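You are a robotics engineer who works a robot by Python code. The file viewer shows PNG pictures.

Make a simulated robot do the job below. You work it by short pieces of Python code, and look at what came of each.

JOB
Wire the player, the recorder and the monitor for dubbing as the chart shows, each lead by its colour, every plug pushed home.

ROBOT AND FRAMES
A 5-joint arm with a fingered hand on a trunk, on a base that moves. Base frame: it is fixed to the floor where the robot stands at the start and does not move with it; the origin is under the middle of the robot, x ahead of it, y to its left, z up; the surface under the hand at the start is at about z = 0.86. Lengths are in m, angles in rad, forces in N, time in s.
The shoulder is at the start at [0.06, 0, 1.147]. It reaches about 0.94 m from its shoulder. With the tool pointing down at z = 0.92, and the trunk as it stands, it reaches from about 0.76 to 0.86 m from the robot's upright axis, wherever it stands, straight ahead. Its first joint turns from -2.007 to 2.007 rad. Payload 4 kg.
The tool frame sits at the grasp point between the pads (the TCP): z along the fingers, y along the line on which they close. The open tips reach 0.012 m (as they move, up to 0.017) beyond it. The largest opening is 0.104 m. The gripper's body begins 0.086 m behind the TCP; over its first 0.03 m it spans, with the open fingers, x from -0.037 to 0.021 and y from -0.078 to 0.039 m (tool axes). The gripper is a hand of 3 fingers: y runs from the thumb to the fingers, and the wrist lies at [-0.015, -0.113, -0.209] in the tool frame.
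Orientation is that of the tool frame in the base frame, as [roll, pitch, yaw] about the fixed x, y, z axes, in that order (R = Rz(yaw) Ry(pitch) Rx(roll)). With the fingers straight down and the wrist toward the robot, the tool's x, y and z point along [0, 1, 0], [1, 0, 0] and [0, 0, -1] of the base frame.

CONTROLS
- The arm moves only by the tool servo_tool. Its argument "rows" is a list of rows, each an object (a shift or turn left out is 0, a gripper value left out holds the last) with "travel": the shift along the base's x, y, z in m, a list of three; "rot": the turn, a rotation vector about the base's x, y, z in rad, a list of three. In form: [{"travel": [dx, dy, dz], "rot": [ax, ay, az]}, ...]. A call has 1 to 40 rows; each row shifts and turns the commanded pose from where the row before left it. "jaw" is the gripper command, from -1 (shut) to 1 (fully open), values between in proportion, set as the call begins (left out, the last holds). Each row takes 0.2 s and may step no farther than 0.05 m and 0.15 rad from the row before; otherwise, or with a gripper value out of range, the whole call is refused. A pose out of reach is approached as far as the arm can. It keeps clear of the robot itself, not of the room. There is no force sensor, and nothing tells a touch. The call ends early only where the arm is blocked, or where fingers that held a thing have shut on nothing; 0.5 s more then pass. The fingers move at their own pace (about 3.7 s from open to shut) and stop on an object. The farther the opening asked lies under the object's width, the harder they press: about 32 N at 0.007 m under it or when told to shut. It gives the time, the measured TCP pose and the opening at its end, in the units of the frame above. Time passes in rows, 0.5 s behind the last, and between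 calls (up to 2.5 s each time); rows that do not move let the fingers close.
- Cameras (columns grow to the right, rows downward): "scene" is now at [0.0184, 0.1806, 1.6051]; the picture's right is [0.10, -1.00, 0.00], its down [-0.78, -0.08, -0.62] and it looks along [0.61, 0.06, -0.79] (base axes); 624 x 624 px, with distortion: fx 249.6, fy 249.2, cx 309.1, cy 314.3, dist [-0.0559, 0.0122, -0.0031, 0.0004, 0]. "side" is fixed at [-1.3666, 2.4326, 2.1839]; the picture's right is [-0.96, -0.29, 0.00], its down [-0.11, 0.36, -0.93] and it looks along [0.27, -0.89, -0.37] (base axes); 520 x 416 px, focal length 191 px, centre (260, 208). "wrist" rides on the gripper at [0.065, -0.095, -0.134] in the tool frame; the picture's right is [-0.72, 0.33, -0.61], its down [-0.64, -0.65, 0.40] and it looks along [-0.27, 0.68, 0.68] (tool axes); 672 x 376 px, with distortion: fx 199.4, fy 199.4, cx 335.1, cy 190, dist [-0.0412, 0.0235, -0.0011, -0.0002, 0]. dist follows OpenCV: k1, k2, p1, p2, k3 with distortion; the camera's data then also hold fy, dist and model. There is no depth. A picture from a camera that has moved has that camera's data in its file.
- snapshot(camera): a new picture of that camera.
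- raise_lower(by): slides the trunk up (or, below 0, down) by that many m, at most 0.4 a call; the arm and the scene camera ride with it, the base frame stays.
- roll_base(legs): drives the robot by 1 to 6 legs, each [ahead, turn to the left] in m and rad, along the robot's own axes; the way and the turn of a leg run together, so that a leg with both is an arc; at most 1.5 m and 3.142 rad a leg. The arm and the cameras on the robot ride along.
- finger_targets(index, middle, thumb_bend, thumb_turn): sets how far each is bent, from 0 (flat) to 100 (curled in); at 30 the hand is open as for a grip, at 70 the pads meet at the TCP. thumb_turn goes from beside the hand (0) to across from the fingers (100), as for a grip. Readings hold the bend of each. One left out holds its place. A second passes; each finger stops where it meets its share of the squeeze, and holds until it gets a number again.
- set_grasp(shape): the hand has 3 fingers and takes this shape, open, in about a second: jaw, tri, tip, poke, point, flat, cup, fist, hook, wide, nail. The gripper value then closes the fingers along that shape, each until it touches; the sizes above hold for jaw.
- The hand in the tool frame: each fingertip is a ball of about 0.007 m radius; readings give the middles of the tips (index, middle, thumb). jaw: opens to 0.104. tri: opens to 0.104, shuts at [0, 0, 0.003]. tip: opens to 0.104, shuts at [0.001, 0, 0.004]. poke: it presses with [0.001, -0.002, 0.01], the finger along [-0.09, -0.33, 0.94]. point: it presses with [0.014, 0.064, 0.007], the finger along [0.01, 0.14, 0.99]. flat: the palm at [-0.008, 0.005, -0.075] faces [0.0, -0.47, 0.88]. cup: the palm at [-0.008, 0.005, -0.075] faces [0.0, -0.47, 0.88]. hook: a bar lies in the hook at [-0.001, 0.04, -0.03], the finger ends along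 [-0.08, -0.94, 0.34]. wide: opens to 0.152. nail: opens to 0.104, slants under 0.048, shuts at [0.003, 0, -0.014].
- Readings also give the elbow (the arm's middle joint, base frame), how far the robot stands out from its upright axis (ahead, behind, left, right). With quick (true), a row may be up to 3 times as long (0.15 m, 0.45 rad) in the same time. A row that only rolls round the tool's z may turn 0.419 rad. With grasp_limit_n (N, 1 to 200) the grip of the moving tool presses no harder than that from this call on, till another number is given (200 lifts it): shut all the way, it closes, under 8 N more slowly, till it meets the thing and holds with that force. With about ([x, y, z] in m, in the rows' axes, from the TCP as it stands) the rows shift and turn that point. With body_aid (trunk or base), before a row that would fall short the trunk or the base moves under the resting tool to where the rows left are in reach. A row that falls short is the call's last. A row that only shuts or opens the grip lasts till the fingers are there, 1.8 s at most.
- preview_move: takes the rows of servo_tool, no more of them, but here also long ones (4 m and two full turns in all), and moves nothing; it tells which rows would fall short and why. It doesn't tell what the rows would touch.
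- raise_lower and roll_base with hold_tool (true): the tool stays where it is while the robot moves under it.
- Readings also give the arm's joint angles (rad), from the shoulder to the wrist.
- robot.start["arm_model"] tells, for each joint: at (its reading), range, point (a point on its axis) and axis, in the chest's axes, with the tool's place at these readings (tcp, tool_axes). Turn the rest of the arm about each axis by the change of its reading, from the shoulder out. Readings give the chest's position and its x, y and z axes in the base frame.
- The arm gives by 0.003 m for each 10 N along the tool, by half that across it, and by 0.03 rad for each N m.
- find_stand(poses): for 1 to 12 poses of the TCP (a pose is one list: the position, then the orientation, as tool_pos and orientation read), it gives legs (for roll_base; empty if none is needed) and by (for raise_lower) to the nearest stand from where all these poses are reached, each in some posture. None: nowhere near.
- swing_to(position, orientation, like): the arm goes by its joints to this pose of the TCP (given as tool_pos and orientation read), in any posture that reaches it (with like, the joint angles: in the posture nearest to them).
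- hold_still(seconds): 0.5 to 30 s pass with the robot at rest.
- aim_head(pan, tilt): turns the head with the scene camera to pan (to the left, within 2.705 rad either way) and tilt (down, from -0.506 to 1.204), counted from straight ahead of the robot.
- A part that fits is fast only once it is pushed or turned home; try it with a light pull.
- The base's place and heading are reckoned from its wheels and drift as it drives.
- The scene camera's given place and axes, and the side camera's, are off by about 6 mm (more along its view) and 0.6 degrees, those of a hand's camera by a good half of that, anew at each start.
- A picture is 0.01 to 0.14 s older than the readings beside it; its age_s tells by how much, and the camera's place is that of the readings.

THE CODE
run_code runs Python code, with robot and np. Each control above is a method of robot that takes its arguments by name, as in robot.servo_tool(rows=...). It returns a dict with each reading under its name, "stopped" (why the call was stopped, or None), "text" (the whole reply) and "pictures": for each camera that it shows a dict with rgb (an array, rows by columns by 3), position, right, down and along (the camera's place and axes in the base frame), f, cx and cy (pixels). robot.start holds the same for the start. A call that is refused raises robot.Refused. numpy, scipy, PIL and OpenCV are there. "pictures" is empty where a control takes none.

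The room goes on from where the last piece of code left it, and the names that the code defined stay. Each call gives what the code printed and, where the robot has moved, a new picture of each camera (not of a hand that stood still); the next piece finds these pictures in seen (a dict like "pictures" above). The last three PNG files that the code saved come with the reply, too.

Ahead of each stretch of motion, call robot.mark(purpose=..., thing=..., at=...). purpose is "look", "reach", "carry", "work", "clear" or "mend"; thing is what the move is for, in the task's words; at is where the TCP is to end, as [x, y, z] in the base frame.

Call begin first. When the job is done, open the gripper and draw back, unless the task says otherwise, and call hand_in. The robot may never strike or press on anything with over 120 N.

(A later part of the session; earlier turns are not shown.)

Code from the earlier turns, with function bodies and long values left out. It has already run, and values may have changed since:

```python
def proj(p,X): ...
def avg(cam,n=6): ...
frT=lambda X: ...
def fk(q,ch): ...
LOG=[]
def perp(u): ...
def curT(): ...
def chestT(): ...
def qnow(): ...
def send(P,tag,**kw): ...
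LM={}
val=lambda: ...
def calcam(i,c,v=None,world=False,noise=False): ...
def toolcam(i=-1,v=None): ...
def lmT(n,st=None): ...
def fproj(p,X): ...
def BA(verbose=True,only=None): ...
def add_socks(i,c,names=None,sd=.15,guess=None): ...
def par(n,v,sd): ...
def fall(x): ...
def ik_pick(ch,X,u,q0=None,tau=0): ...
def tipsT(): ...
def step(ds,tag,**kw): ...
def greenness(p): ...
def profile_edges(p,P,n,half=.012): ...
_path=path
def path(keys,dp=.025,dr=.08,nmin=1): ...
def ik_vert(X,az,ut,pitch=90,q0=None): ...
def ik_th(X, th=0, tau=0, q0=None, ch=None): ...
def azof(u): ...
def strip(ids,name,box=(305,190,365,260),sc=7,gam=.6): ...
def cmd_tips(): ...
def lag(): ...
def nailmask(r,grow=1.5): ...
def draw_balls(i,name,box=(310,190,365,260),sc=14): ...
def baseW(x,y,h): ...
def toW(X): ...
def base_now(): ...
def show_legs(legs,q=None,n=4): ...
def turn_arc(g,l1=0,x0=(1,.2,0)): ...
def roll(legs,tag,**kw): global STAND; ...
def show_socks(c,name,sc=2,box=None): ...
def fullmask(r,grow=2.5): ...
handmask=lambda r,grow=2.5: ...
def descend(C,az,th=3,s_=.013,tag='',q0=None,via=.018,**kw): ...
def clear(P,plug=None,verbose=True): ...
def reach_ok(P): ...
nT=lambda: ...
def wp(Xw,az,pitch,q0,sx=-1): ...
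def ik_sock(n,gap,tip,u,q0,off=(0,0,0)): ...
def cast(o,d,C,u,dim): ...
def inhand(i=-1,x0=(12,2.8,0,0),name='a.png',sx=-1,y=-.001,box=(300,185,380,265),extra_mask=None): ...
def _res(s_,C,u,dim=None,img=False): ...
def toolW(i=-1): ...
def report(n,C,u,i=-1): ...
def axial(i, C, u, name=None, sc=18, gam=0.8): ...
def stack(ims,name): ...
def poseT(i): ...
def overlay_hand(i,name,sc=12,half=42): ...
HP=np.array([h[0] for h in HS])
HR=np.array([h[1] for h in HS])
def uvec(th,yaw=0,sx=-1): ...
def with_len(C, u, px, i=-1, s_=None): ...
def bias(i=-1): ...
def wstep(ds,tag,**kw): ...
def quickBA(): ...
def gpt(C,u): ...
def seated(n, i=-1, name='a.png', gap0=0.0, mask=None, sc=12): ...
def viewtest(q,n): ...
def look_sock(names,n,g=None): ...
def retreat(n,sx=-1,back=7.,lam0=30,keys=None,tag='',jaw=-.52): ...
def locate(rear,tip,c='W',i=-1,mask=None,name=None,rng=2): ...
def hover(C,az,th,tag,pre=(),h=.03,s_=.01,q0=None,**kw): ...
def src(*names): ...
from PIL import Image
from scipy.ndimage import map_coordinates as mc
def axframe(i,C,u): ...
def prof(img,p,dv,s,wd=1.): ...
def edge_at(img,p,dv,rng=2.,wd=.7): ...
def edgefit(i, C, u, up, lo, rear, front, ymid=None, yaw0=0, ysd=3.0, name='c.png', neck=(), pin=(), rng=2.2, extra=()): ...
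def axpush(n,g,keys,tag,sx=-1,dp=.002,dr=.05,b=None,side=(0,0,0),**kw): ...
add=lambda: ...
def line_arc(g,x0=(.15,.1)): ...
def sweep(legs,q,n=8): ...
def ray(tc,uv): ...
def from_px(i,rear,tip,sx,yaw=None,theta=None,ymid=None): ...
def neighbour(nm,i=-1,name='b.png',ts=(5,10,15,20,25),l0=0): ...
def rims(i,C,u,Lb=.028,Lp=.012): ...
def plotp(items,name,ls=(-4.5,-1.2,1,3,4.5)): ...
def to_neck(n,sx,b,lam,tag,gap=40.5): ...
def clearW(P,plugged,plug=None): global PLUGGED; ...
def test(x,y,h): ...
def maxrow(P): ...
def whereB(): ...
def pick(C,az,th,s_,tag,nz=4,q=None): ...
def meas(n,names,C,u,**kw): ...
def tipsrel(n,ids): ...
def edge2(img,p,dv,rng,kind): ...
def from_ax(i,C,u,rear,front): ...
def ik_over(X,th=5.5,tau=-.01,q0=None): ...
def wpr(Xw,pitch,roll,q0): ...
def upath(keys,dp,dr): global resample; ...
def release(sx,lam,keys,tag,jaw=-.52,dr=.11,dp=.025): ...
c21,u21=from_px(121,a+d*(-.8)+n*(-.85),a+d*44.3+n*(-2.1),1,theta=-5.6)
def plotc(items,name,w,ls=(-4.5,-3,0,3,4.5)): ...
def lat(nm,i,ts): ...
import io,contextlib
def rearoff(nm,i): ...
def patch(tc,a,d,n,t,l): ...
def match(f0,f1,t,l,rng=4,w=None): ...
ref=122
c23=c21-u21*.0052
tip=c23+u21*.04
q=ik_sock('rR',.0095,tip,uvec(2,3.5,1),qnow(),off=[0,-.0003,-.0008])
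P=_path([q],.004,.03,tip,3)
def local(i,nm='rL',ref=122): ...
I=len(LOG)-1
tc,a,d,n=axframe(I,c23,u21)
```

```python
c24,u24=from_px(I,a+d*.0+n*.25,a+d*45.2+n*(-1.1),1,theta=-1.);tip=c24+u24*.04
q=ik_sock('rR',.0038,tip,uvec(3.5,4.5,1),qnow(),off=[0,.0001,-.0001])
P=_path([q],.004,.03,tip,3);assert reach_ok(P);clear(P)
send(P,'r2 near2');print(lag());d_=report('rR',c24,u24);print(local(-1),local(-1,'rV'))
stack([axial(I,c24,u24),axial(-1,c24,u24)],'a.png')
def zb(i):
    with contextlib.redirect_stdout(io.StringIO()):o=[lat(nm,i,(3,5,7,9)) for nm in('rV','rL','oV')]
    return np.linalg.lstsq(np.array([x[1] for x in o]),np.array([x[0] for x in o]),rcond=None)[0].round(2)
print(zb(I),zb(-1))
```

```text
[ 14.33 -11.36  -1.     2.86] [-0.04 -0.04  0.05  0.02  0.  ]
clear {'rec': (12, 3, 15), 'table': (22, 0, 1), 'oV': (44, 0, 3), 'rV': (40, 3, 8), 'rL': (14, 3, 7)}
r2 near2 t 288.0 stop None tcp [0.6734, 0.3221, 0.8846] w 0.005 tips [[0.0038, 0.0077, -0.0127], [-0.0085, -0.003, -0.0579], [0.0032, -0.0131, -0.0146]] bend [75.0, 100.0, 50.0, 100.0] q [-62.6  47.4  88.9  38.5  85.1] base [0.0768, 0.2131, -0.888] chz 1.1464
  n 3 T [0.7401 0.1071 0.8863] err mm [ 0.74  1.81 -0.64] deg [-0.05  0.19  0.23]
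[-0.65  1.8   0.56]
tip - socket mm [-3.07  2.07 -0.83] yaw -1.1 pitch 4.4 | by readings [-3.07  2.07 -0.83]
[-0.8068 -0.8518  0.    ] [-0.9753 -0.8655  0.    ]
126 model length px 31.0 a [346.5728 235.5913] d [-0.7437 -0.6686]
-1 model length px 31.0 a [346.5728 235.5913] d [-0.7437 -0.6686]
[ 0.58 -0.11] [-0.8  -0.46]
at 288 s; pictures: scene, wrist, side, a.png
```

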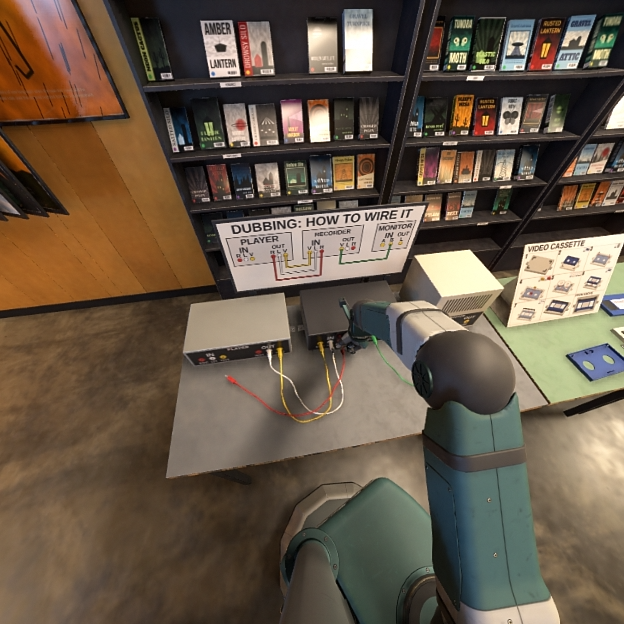

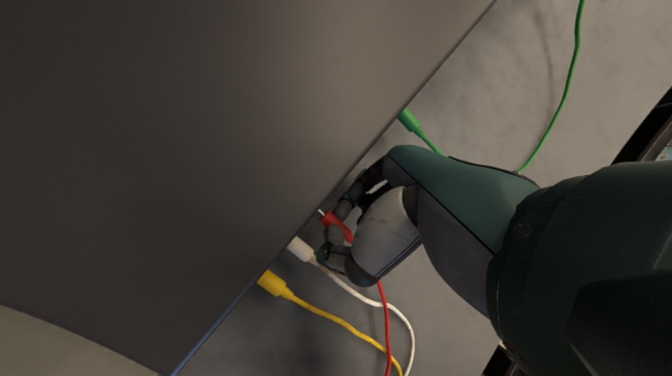

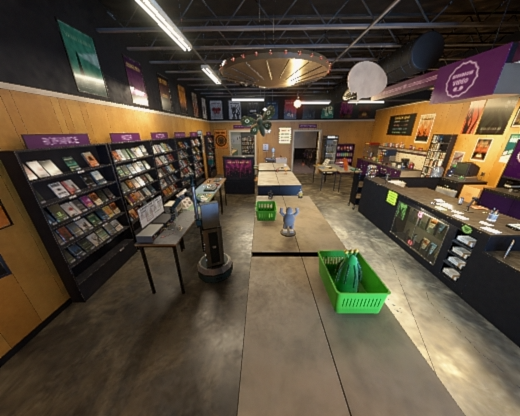

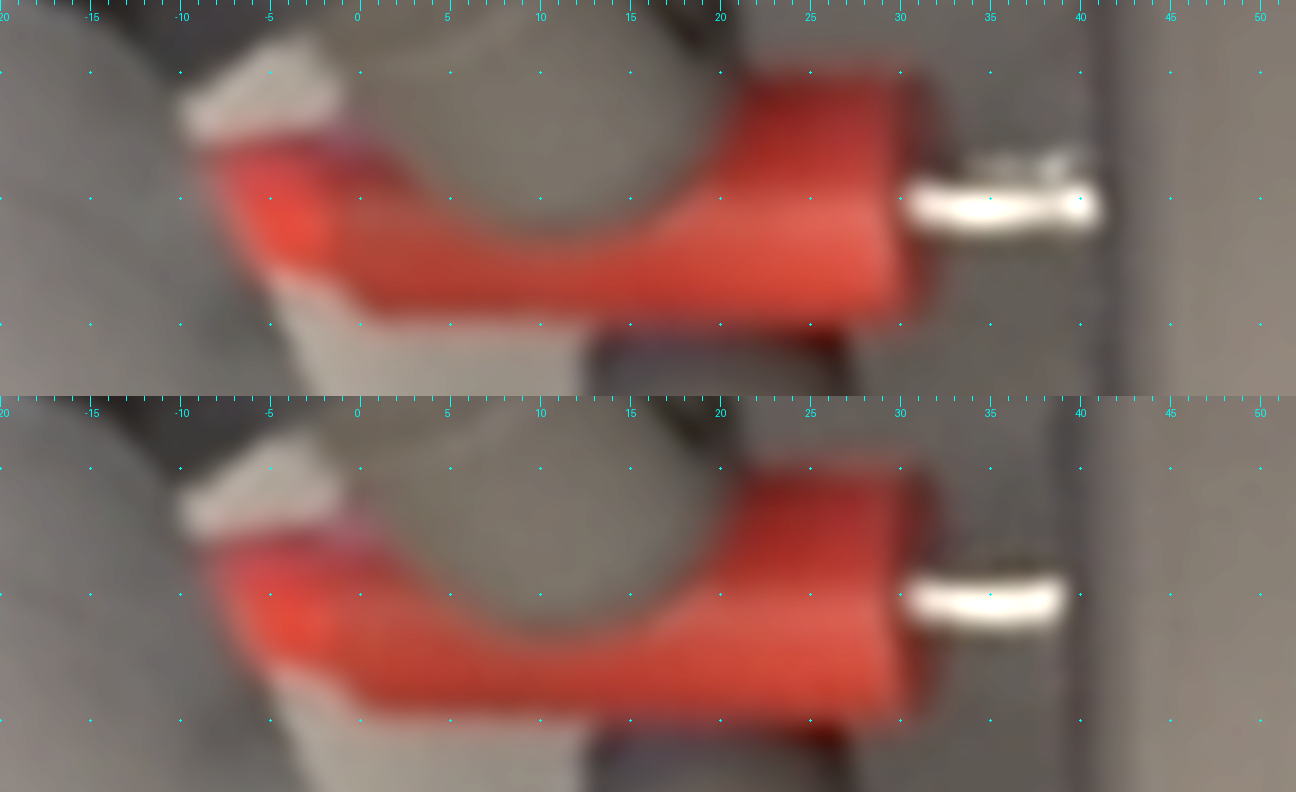

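```python
p,R=curT();robot.mark(purpose='work',thing='push the red plug home in the recorder IN R socket',at=frT(p+nT()*.015).tolist())
wstep([[.3,-1.0,1.0],[1.,0,0],[2.,0,0],[2.6,0,0]],'r2 start3');print(lag());report('rR',c24,u24);print(local(-1),local(-1,'rV'),zb(-1))
print('held shift',match(axframe(127,c24,u24),axframe(-1,c24,u24),np.arange(-3,4,.5),np.arange(3,9,.5),rng=7))
stack([axial(127,c24,u24),axial(-1,c24,u24)],'a.png')
```

```text
r2 start3 t 289.0 stop None tcp [0.6785, 0.3224, 0.886] w 0.005 tips [[0.0033, 0.0094, -0.0126], [-0.0085, -0.003, -0.0579], [0.0022, -0.0136, -0.0153]] bend [75.0, 100.0, 50.0, 100.0] q [-62.6  47.9  87.7  39.2  85. ] base [0.0768, 0.2131, -0.888] chz 1.1471
  T [0.7441 0.1042 0.8863] moved mm [ 3.96 -2.94 -0.02] deg [-0.04 -0.01 -0.1 ]
[-2.72 -0.23 -0.23]
tip - socket mm [ 0.99 -0.75 -0.83] yaw -1.2 pitch 4.4 | by readings [ 0.99 -0.75 -0.83]
[-1.9981  0.8052  0.    ] [-1.5518  1.1175  0.    ] [0.76 0.7 ]
held shift (array([-0.9999,  0.2405]), np.float64(0.016703939712994553))
127 model length px 31.0 a [346.5728 235.5913] d [-0.7437 -0.6686]
-1 model length px 31.0 a [346.5728 235.5913] d [-0.7437 -0.6686]
at 289 s; pictures: scene, wrist, side, a.png
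```

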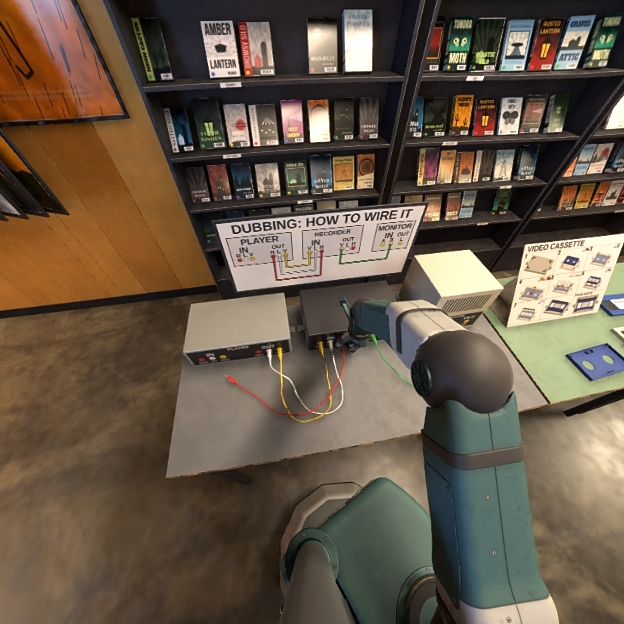

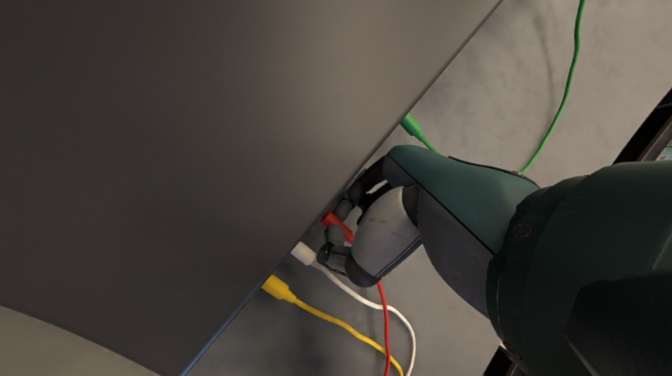

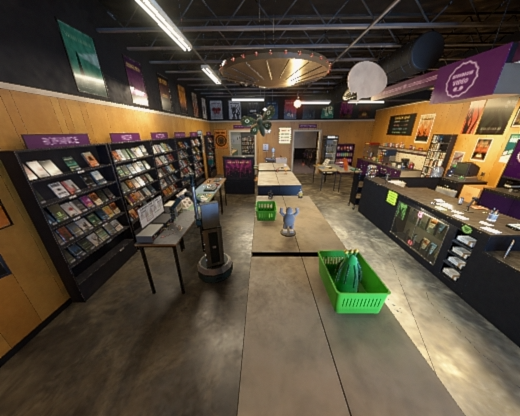

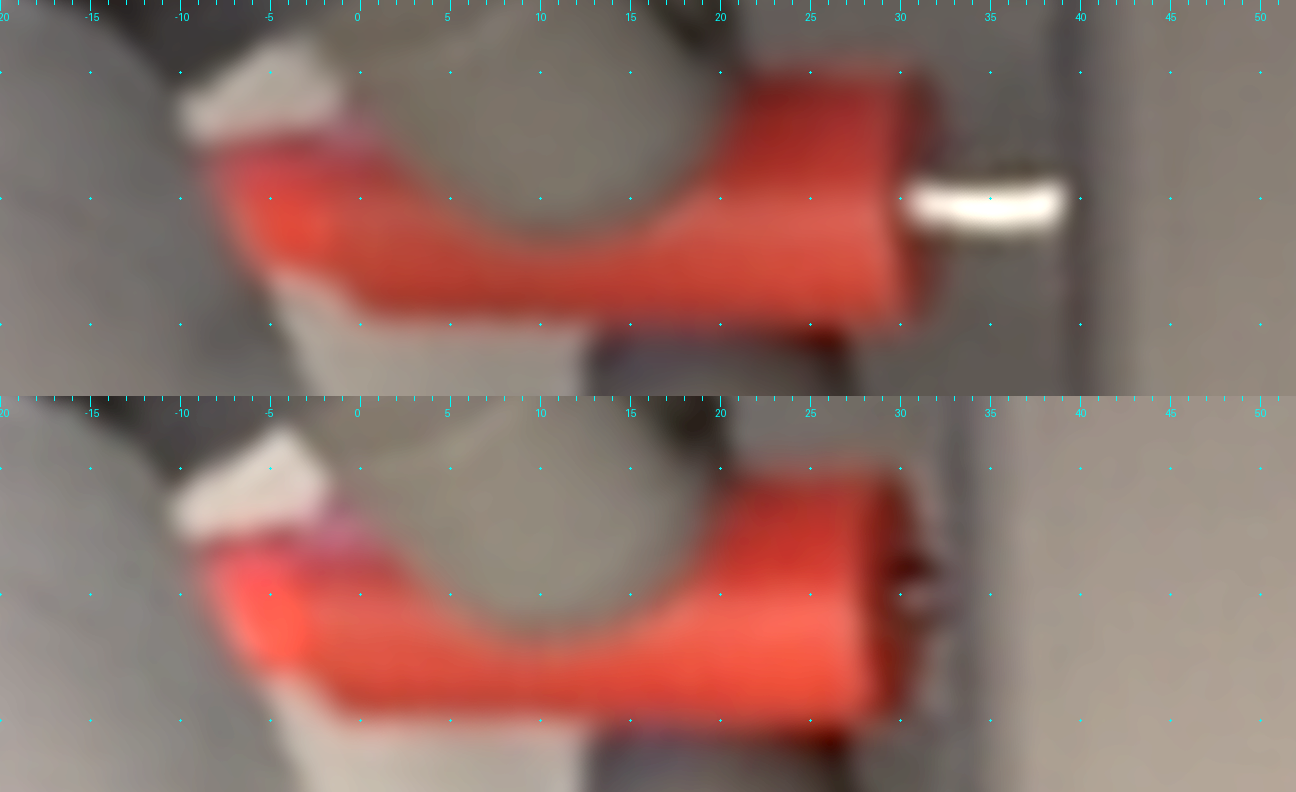

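```python
p,R=curT();robot.mark(purpose='mend',thing='red plug: pin met the face under the hole, line it up again',at=frT(p-nT()*.002+[0,0,.002]).tolist())
wstep([[-3.5,0,0],[-2.4,0,0],[0,.1,2.]],'r2 raise');print(lag());report('rR',c24,u24);print(local(-1),local(-1,'rV'),zb(-1))
print('held shift',match(axframe(127,c24,u24),axframe(-1,c24,u24),np.arange(-3,4,.5),np.arange(3,9,.5),rng=7))
LOG[-1]['W']=avg('wrist',10)
stack([axial(127,c24,u24),axial(-1,c24,u24)],'a.png')
plotc([(127,c24,u24,0),(128,c24,u24,0),(-1,c24,u24,0)],'b.png',[.3,.59,.11],ls=(-4.5,-3.3,2.8,3.3,4.5))
```

```text
r2 raise t 289.9 stop None tcp [0.6758, 0.3221, 0.887] w 0.005 tips [[0.004, 0.0074, -0.0129], [-0.0085, -0.003, -0.0579], [0.003, -0.0124, -0.0146]] bend [75.0, 100.0, 50.0, 100.0] q [-62.5  47.1  88.8  38.7  84.9] base [0.0768, 0.2131, -0.888] chz 1.1469
  T [0.7402 0.1051 0.8887] moved mm [-3.87  0.96  2.4 ] deg [-0.04  0.01  0.02]
[-0.52  0.44 -0.08]
tip - socket mm [-2.92  0.07  1.57] yaw -1.2 pitch 4.4 | by readings [-2.92  0.07  1.57]
[-0.4949 -0.2361  0.    ] [-0.4525 -0.2335  0.    ] [-0.21 -0.24]
held shift (array([-0.3247,  0.4996]), np.float64(0.012861820312019545))
127 model length px 31.0 a [346.5728 235.5913] d [-0.7437 -0.6686]
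-1 model length px 31.0 a [346.5728 235.5913] d [-0.7437 -0.6686]
at 290 s; pictures: scene, wrist, side, a.png, b.png
```

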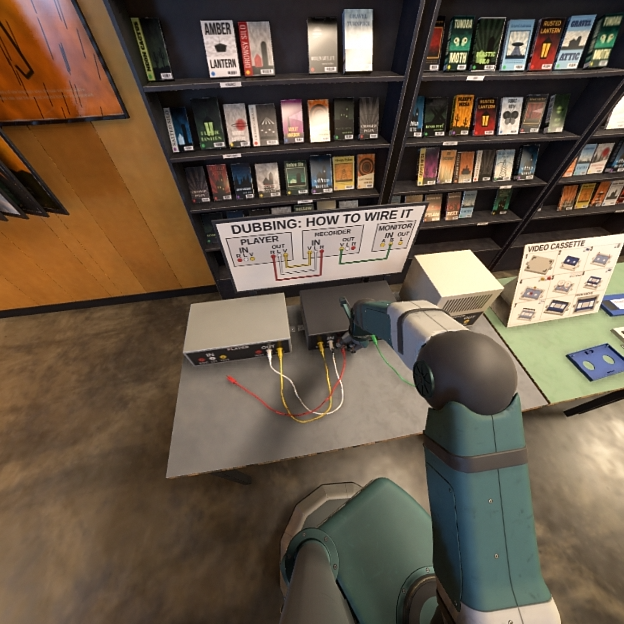

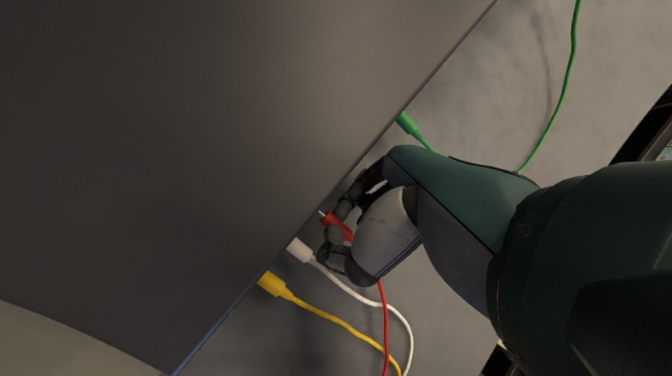

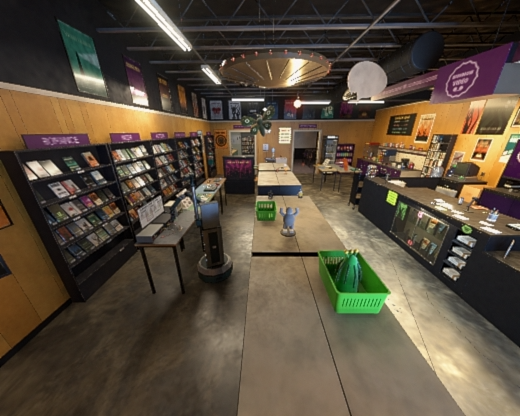

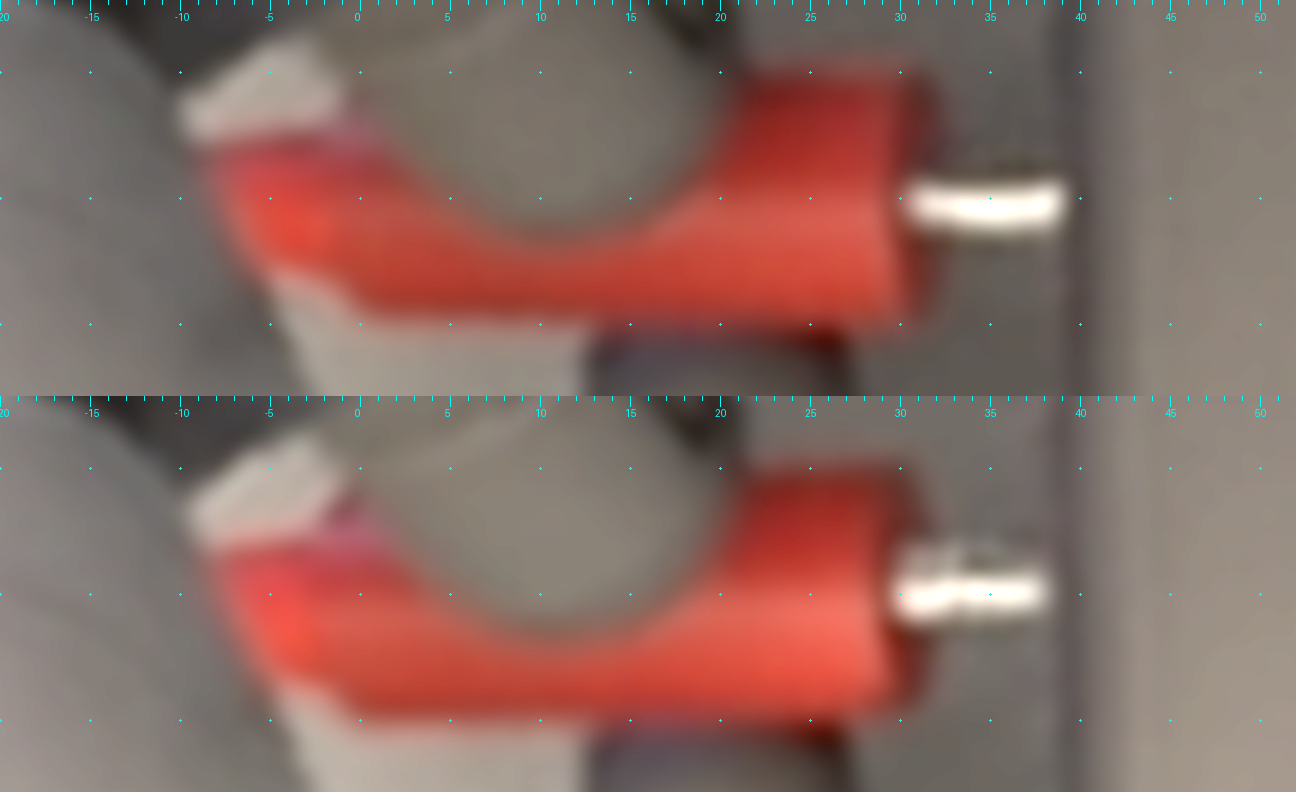

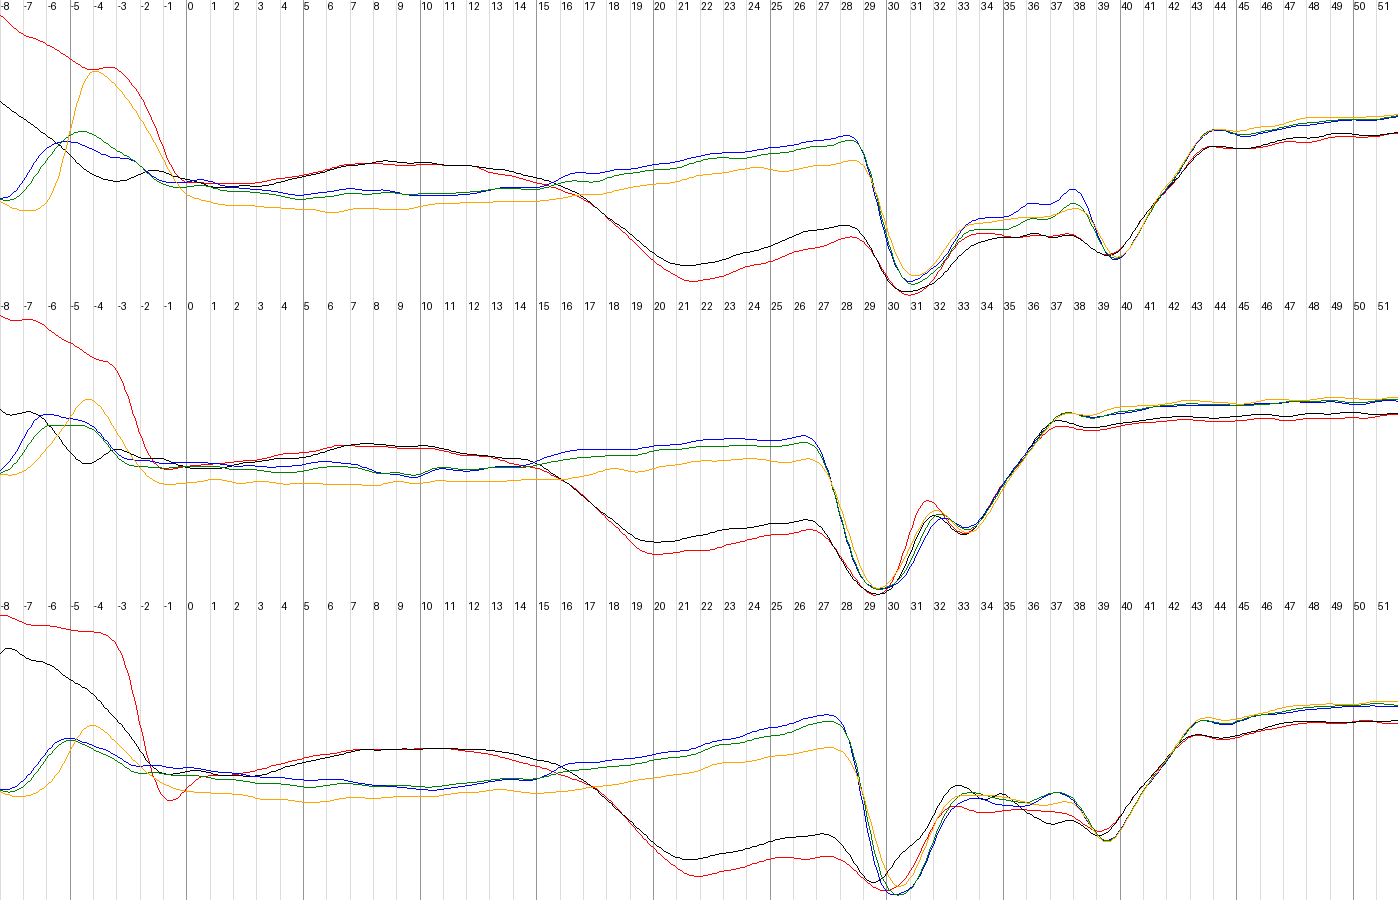

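```python
tc,a,d,n=axframe(129,c24,u24);c25,u25=from_px(129,a+d*(-.55)+n*.45,a+d*44.5+n*(-.8),1,theta=-1.,ymid=-.0022)
p,R=curT();robot.mark(purpose='work',thing='push the red plug home in the recorder IN R socket',at=frT(p+nT()*.015).tolist())
wstep([[1.5,-.3,0],[1.5,0,0],[1.8,0,0],[1.8,0,0]],'r2 start4');print(lag());report('rR',c25,u25);print(local(-1),local(-1,'rV'),zb(-1))
print('held shift',match(axframe(129,c25,u25),axframe(-1,c25,u25),np.arange(-3,4,.5),np.arange(3,9,.5),rng=7))
stack([axial(129,c25,u25),axial(-1,c25,u25)],'a.png')
```

```text
[ 14.84 -11.37  -1.     1.05] [-0.13 -0.1   0.14  0.05  0.01]
r2 start4 t 291.0 stop None tcp [0.6818, 0.322, 0.8895] w 0.0051 tips [[0.004, 0.0074, -0.0129], [-0.0085, -0.003, -0.0579], [0.003, -0.0124, -0.0146]] bend [75.0, 100.0, 50.0, 100.0] q [-62.5  47.8  87.3  39.6  85. ] base [0.0768, 0.2131, -0.888] chz 1.1469
  T [0.7449 0.104  0.8892] moved mm [ 4.72 -1.11  0.46] deg [-0.02 -0.04  0.03]
[-2.18 -0.23  0.39]
tip - socket mm [ 1.29 -0.18  2.5 ] yaw 0.3 pitch 5.5 | by readings [ 1.29 -0.18  2.5 ]
[-1.2163  0.0194  0.    ] [0.3014 0.3848 0.    ] [ 0.47 -0.26]
held shift (array([-0.1403, -0.2536]), np.float64(0.002842480594667962))
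129 model length px 30.71 a [347.1494 235.5264] d [-0.7613 -0.6484]
-1 model length px 30.71 a [347.1494 235.5264] d [-0.7613 -0.6484]
at 291 s; pictures: scene, wrist, side, a.png
```

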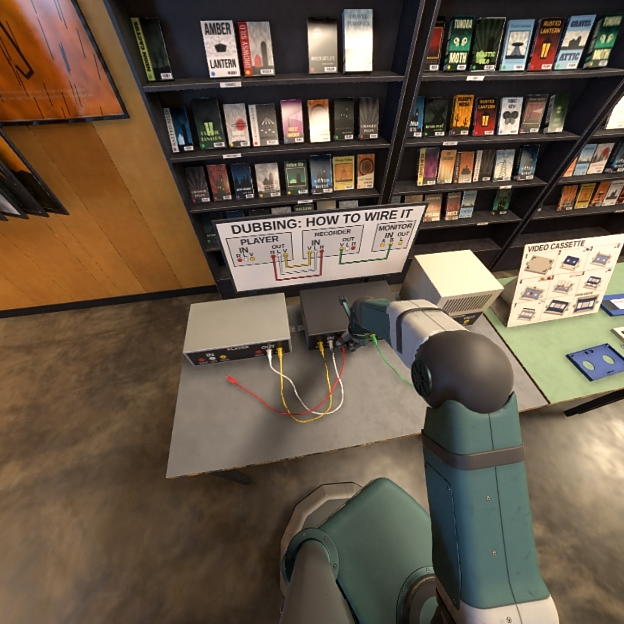

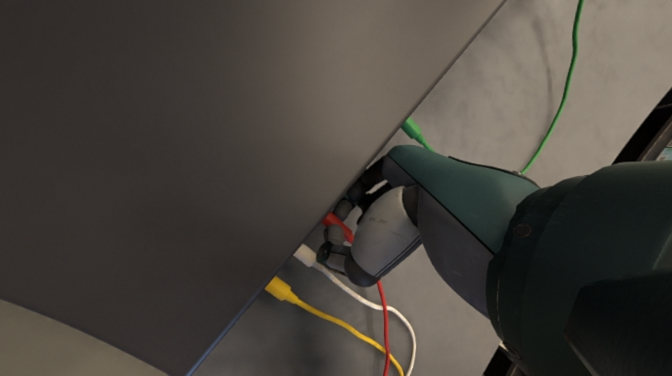

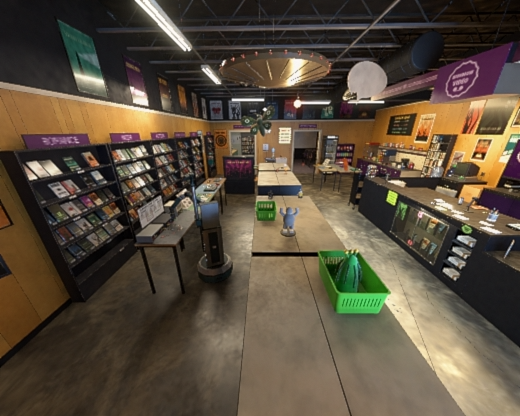

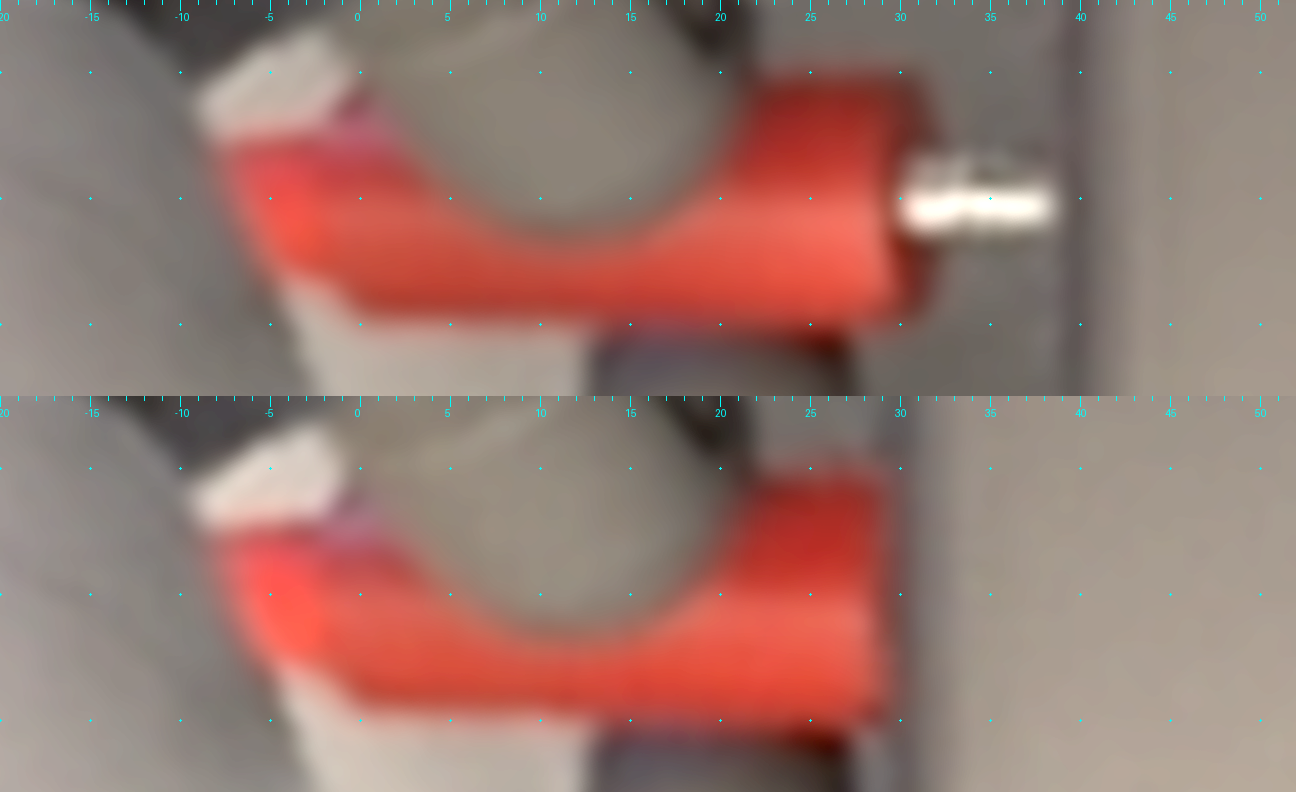

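```python
g=gpt(c25,u25);ray=g-toolcam(-1)['position'];ray/=np.linalg.norm(ray);g=g+ray*.0015;print(g)
p,R=toolW();print('now',((p+R@g-LM['rR'](val()))*1e3).round(2))
b=np.array([0,.0001,0.])
axpush('rR',g,[(22.5,7,3),(19.5,16,1),(15,24,0)],'r2 push',sx=1,b=b,jaw=-1,grasp_limit_n=10);print(lag())
p,R=toolW();print('now',((p+R@g-LM['rR'](val()))*1e3).round(2))
seated('rR',gap0=3.)
Image.fromarray(LOG[-1]['W']['rgb'].astype(np.uint8)[150:310,240:440]).resize((1200,960),Image.LANCZOS).save('b.png')
```

```text
[ 0.0029 -0.0014 -0.0103]
now [-24.18  -0.33  -1.36]
[-63.2  43.4  99.9  17.8 102.1] 10
clear {'rec': (6, 0, 15), 'table': (25, 9, 5), 'oV': (45, 9, 3), 'rV': (42, 0, 8), 'rL': (15, 0, 7)}
r2 push t 293.3 stop None tcp [0.6921, 0.3268, 0.8892] w 0.0044 tips [[0.004, 0.0074, -0.0129], [-0.0085, -0.003, -0.0579], [0.0014, -0.0113, -0.0156]] bend [75.0, 100.0, 50.0, 100.0] q [-63.2  43.4  99.9  17.9 102.3] base [0.0768, 0.2131, -0.888] chz 1.147
  n 9 T [0.7571 0.1044 0.8896] err mm [-0.73  0.05 -1.16] deg [-0.13  0.03 -0.18]
[-3.22 -0.19 -0.97]
now [-15.74  -0.06  -1.14]
rR gap mm, side mm, tilt deg [ 6.16 -1.61 -2.19] rms 8.9
at 293 s; pictures: scene, wrist, side, a.png, b.png
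```

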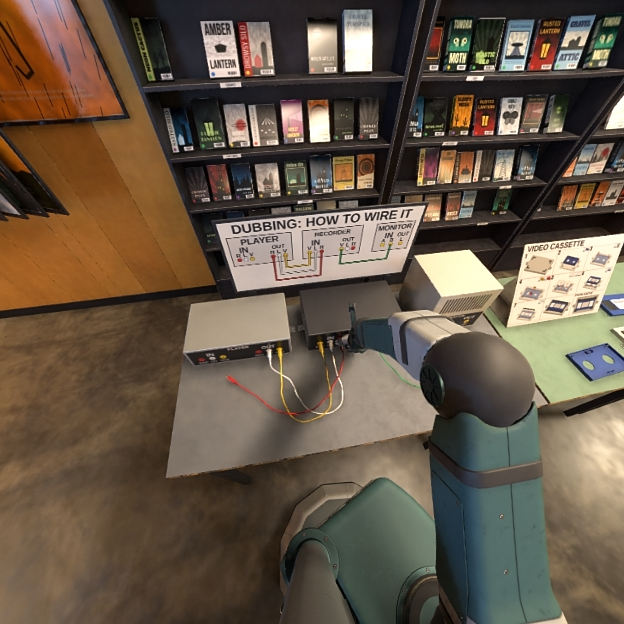

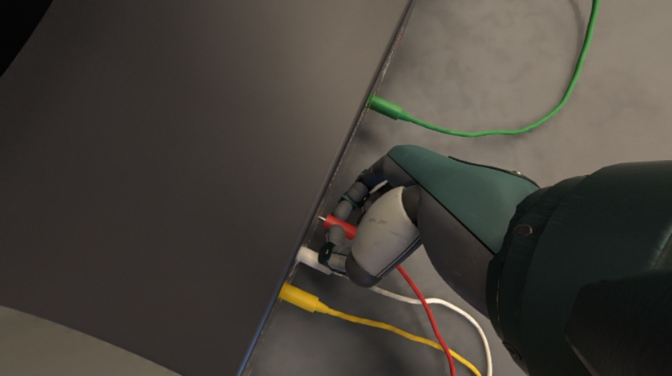

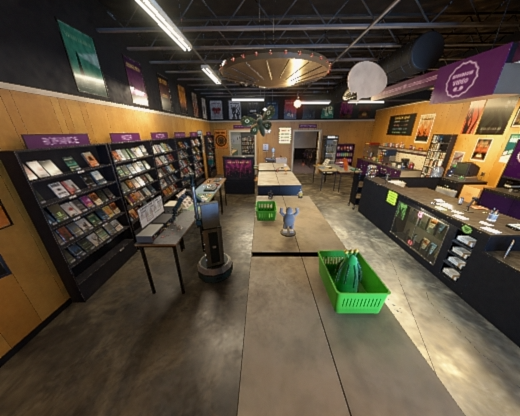

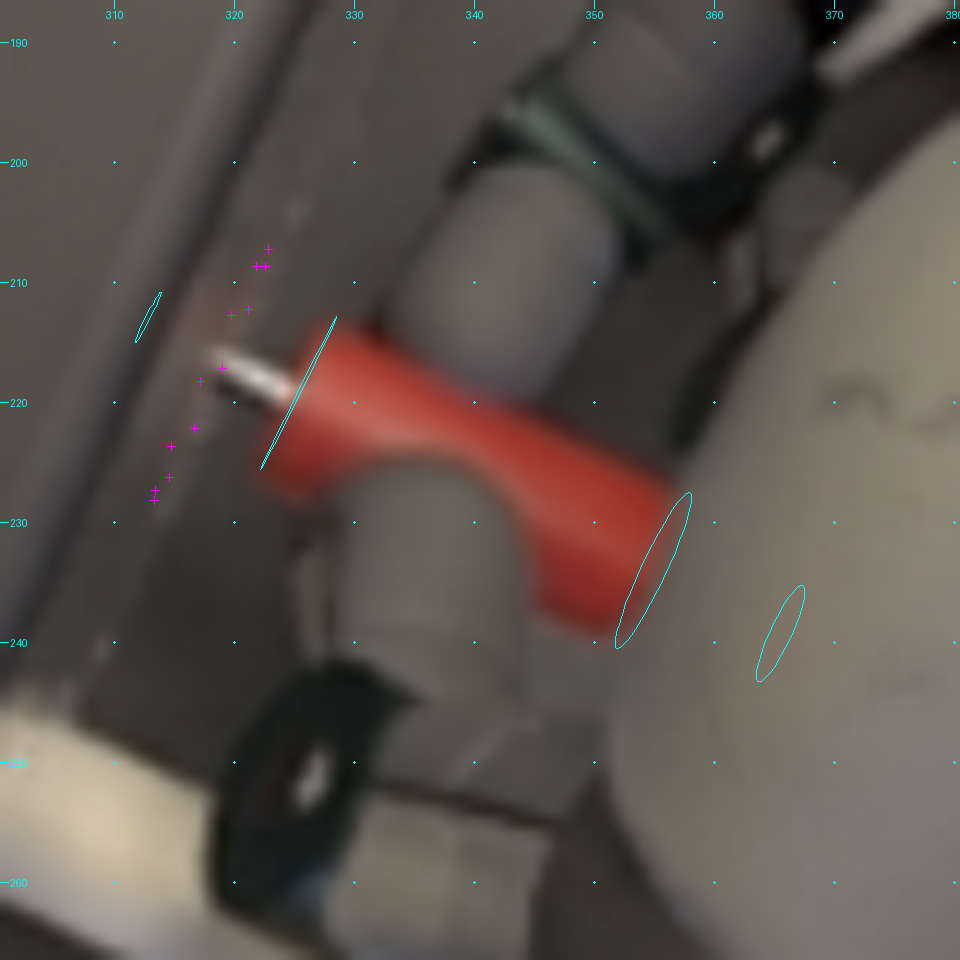

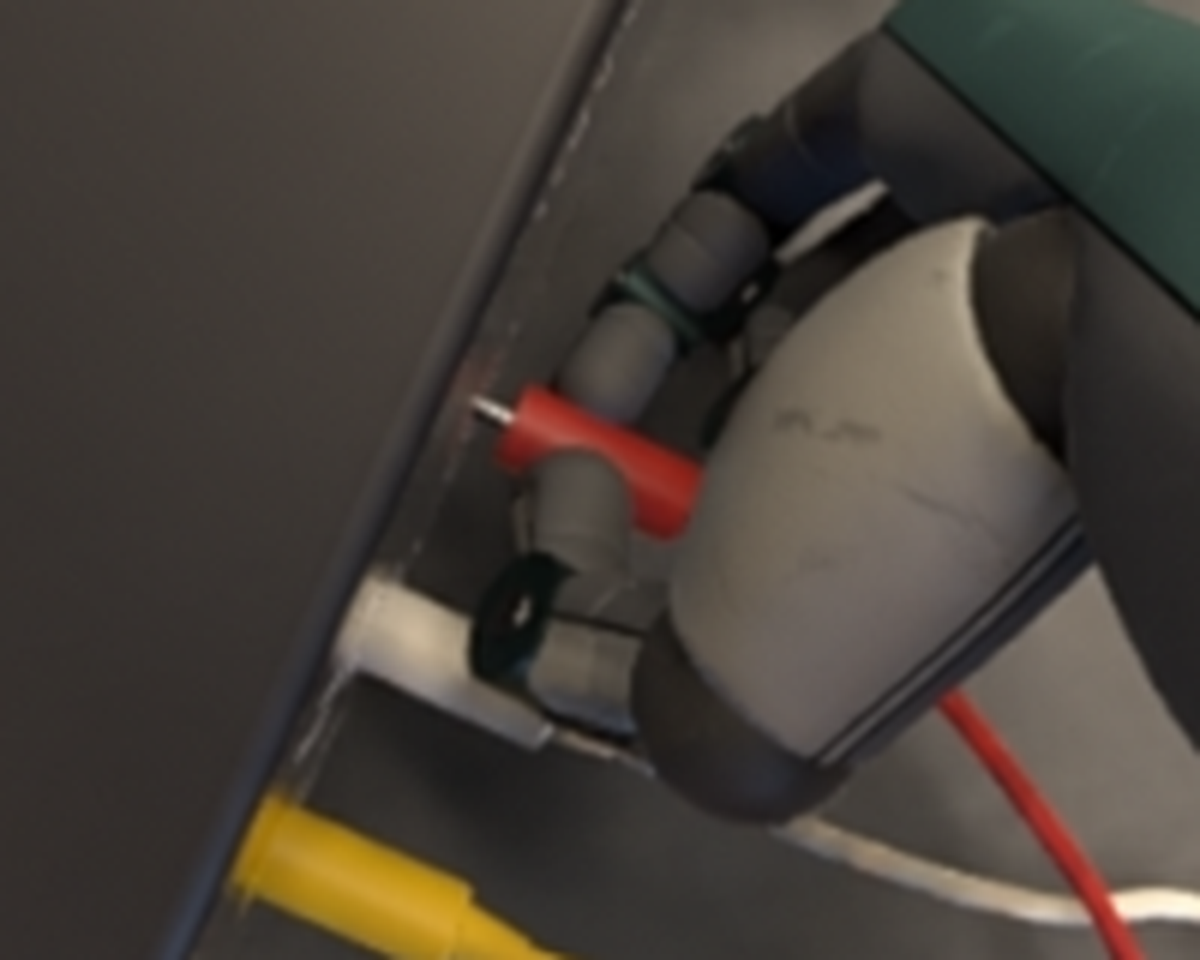

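```python
for i in (110,111,112,113):print(LOG[i]['tag'],end=' ');seated('rL',i,'b.png',gap0=3.)
for i in (99,100,101):print(LOG[i]['tag'],end=' ');seated('rV',i,'c.png',gap0=3.)
strip([111,112,113,115,131],'a.png',box=(290,190,365,260),sc=4)
print(local(-1,'rV'))
```

```text
w2 push rL gap mm, side mm, tilt deg [ 6.76 -0.2   0.18] rms 7.7
w2 push2 rL gap mm, side mm, tilt deg [5.21 0.6  0.6 ] rms 8.1
w2 back rL gap mm, side mm, tilt deg [5.99 0.13 0.7 ] rms 8.3
w2 neck rL gap mm, side mm, tilt deg [ 5.75  0.34 -1.83] rms 8.1
y2 push rV gap mm, side mm, tilt deg [ 4.78  0.79 -1.52] rms 7.1
y2 back rV gap mm, side mm, tilt deg [ 7.15  0.68 -0.25] rms 3.1
y2 neck rV gap mm, side mm, tilt deg [9.56 0.81 3.51] rms 3.6
[-1.0095  1.2546  0.    ]
at 293 s; pictures: b.png, c.png, a.png
```

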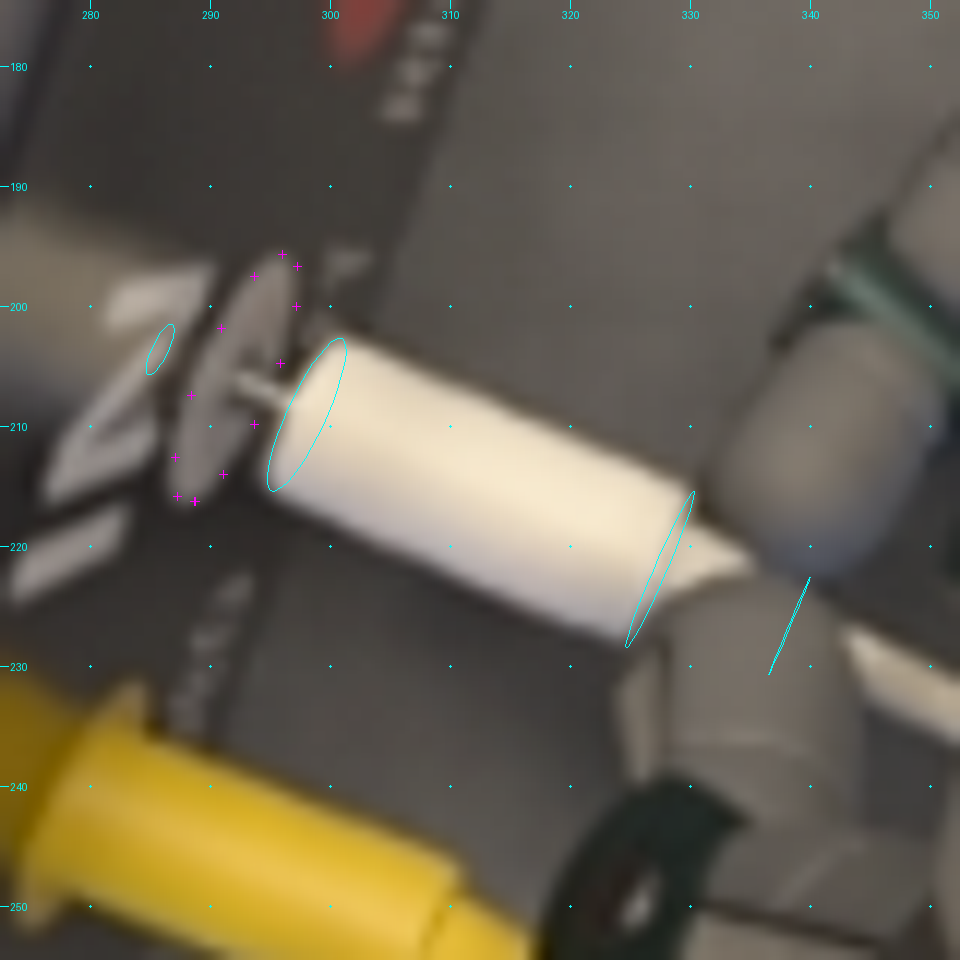

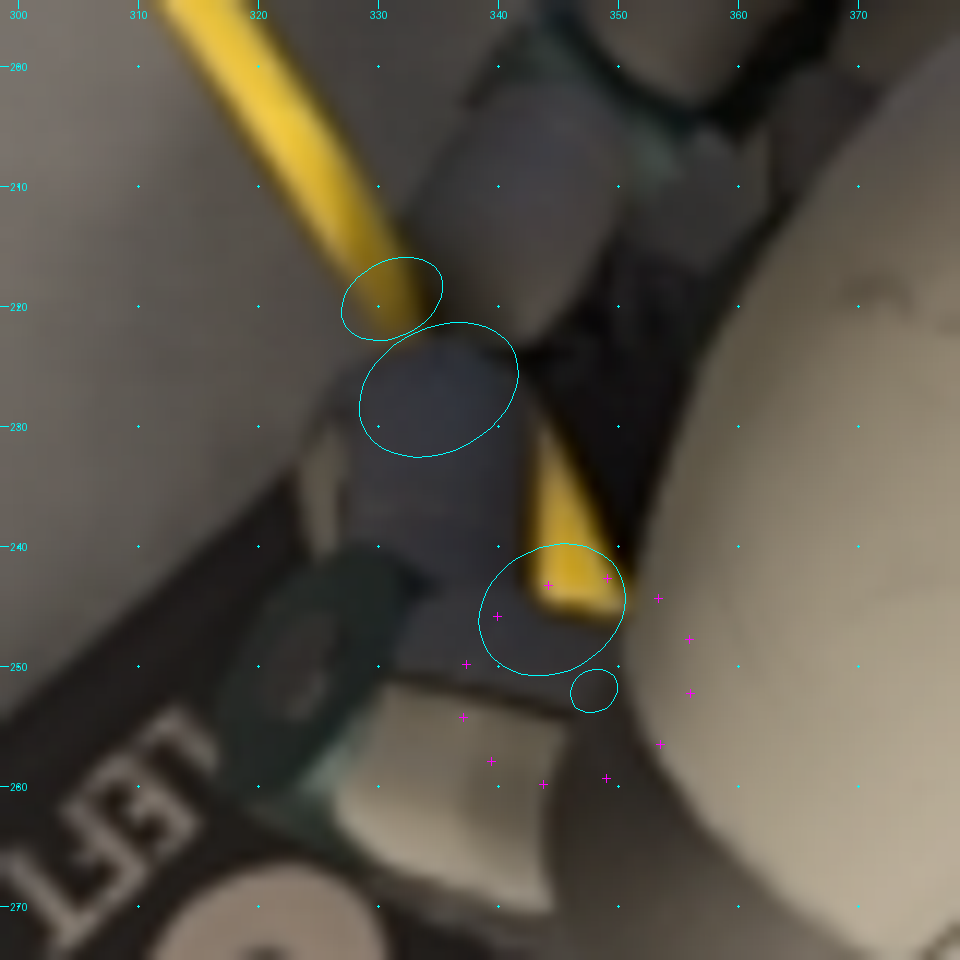

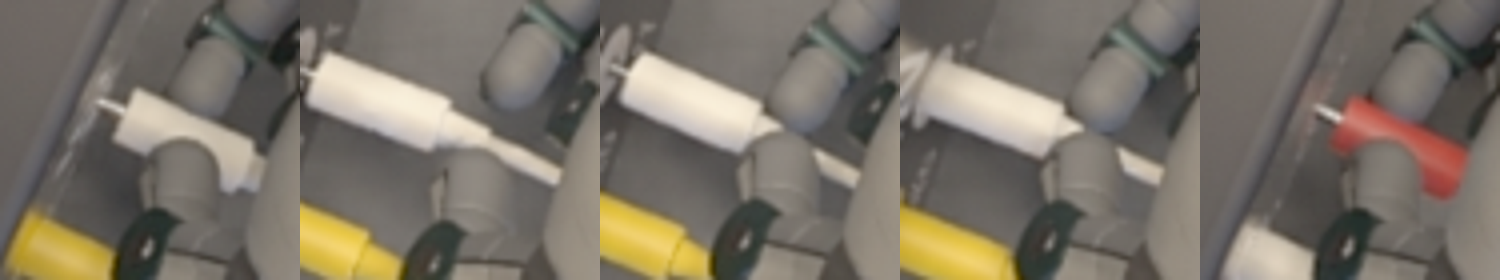

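```python
to_neck('rR',1,b,29,'r2 back',gap=41)
seated('rR',gap0=6.);print(local(-1,'rV'))
strip([112,-1],'b.png',box=(275,180,365,260),sc=7)
```

```text
[-63.4  40.2 108.9   8.1 105.6] 9
clear {'rec': (9, 0, 0), 'table': (22, 8, 5), 'oV': (44, 0, 3), 'rV': (42, 4, 8), 'rL': (15, 4, 7)}
r2 back t 295.5 stop None tcp [0.6666, 0.3199, 0.89] w 0.0151 tips [[0.0036, 0.0153, -0.0141], [-0.0085, -0.0044, -0.0486], [0.0016, -0.0148, -0.0149]] bend [73.0, 93.0, 50.0, 100.0] q [-63.3  39.8 109.4   8.  105.8] base [0.0768, 0.2131, -0.888] chz 1.1469
  n 8 T [0.7316 0.1064 0.8911] err mm [1.92 0.04 1.29] deg [-0.11 -0.04 -0.2 ]
GN - socket by readings [-42.27   1.8    1.3 ] lag [-1.22 -0.77  0.5 ]
rR gap mm, side mm, tilt deg [ 5.39 -0.7  -0.85] rms 5.6
[-1.4775  0.3104  0.    ]
at 296 s; pictures: scene, wrist, side, a.png, b.png
```

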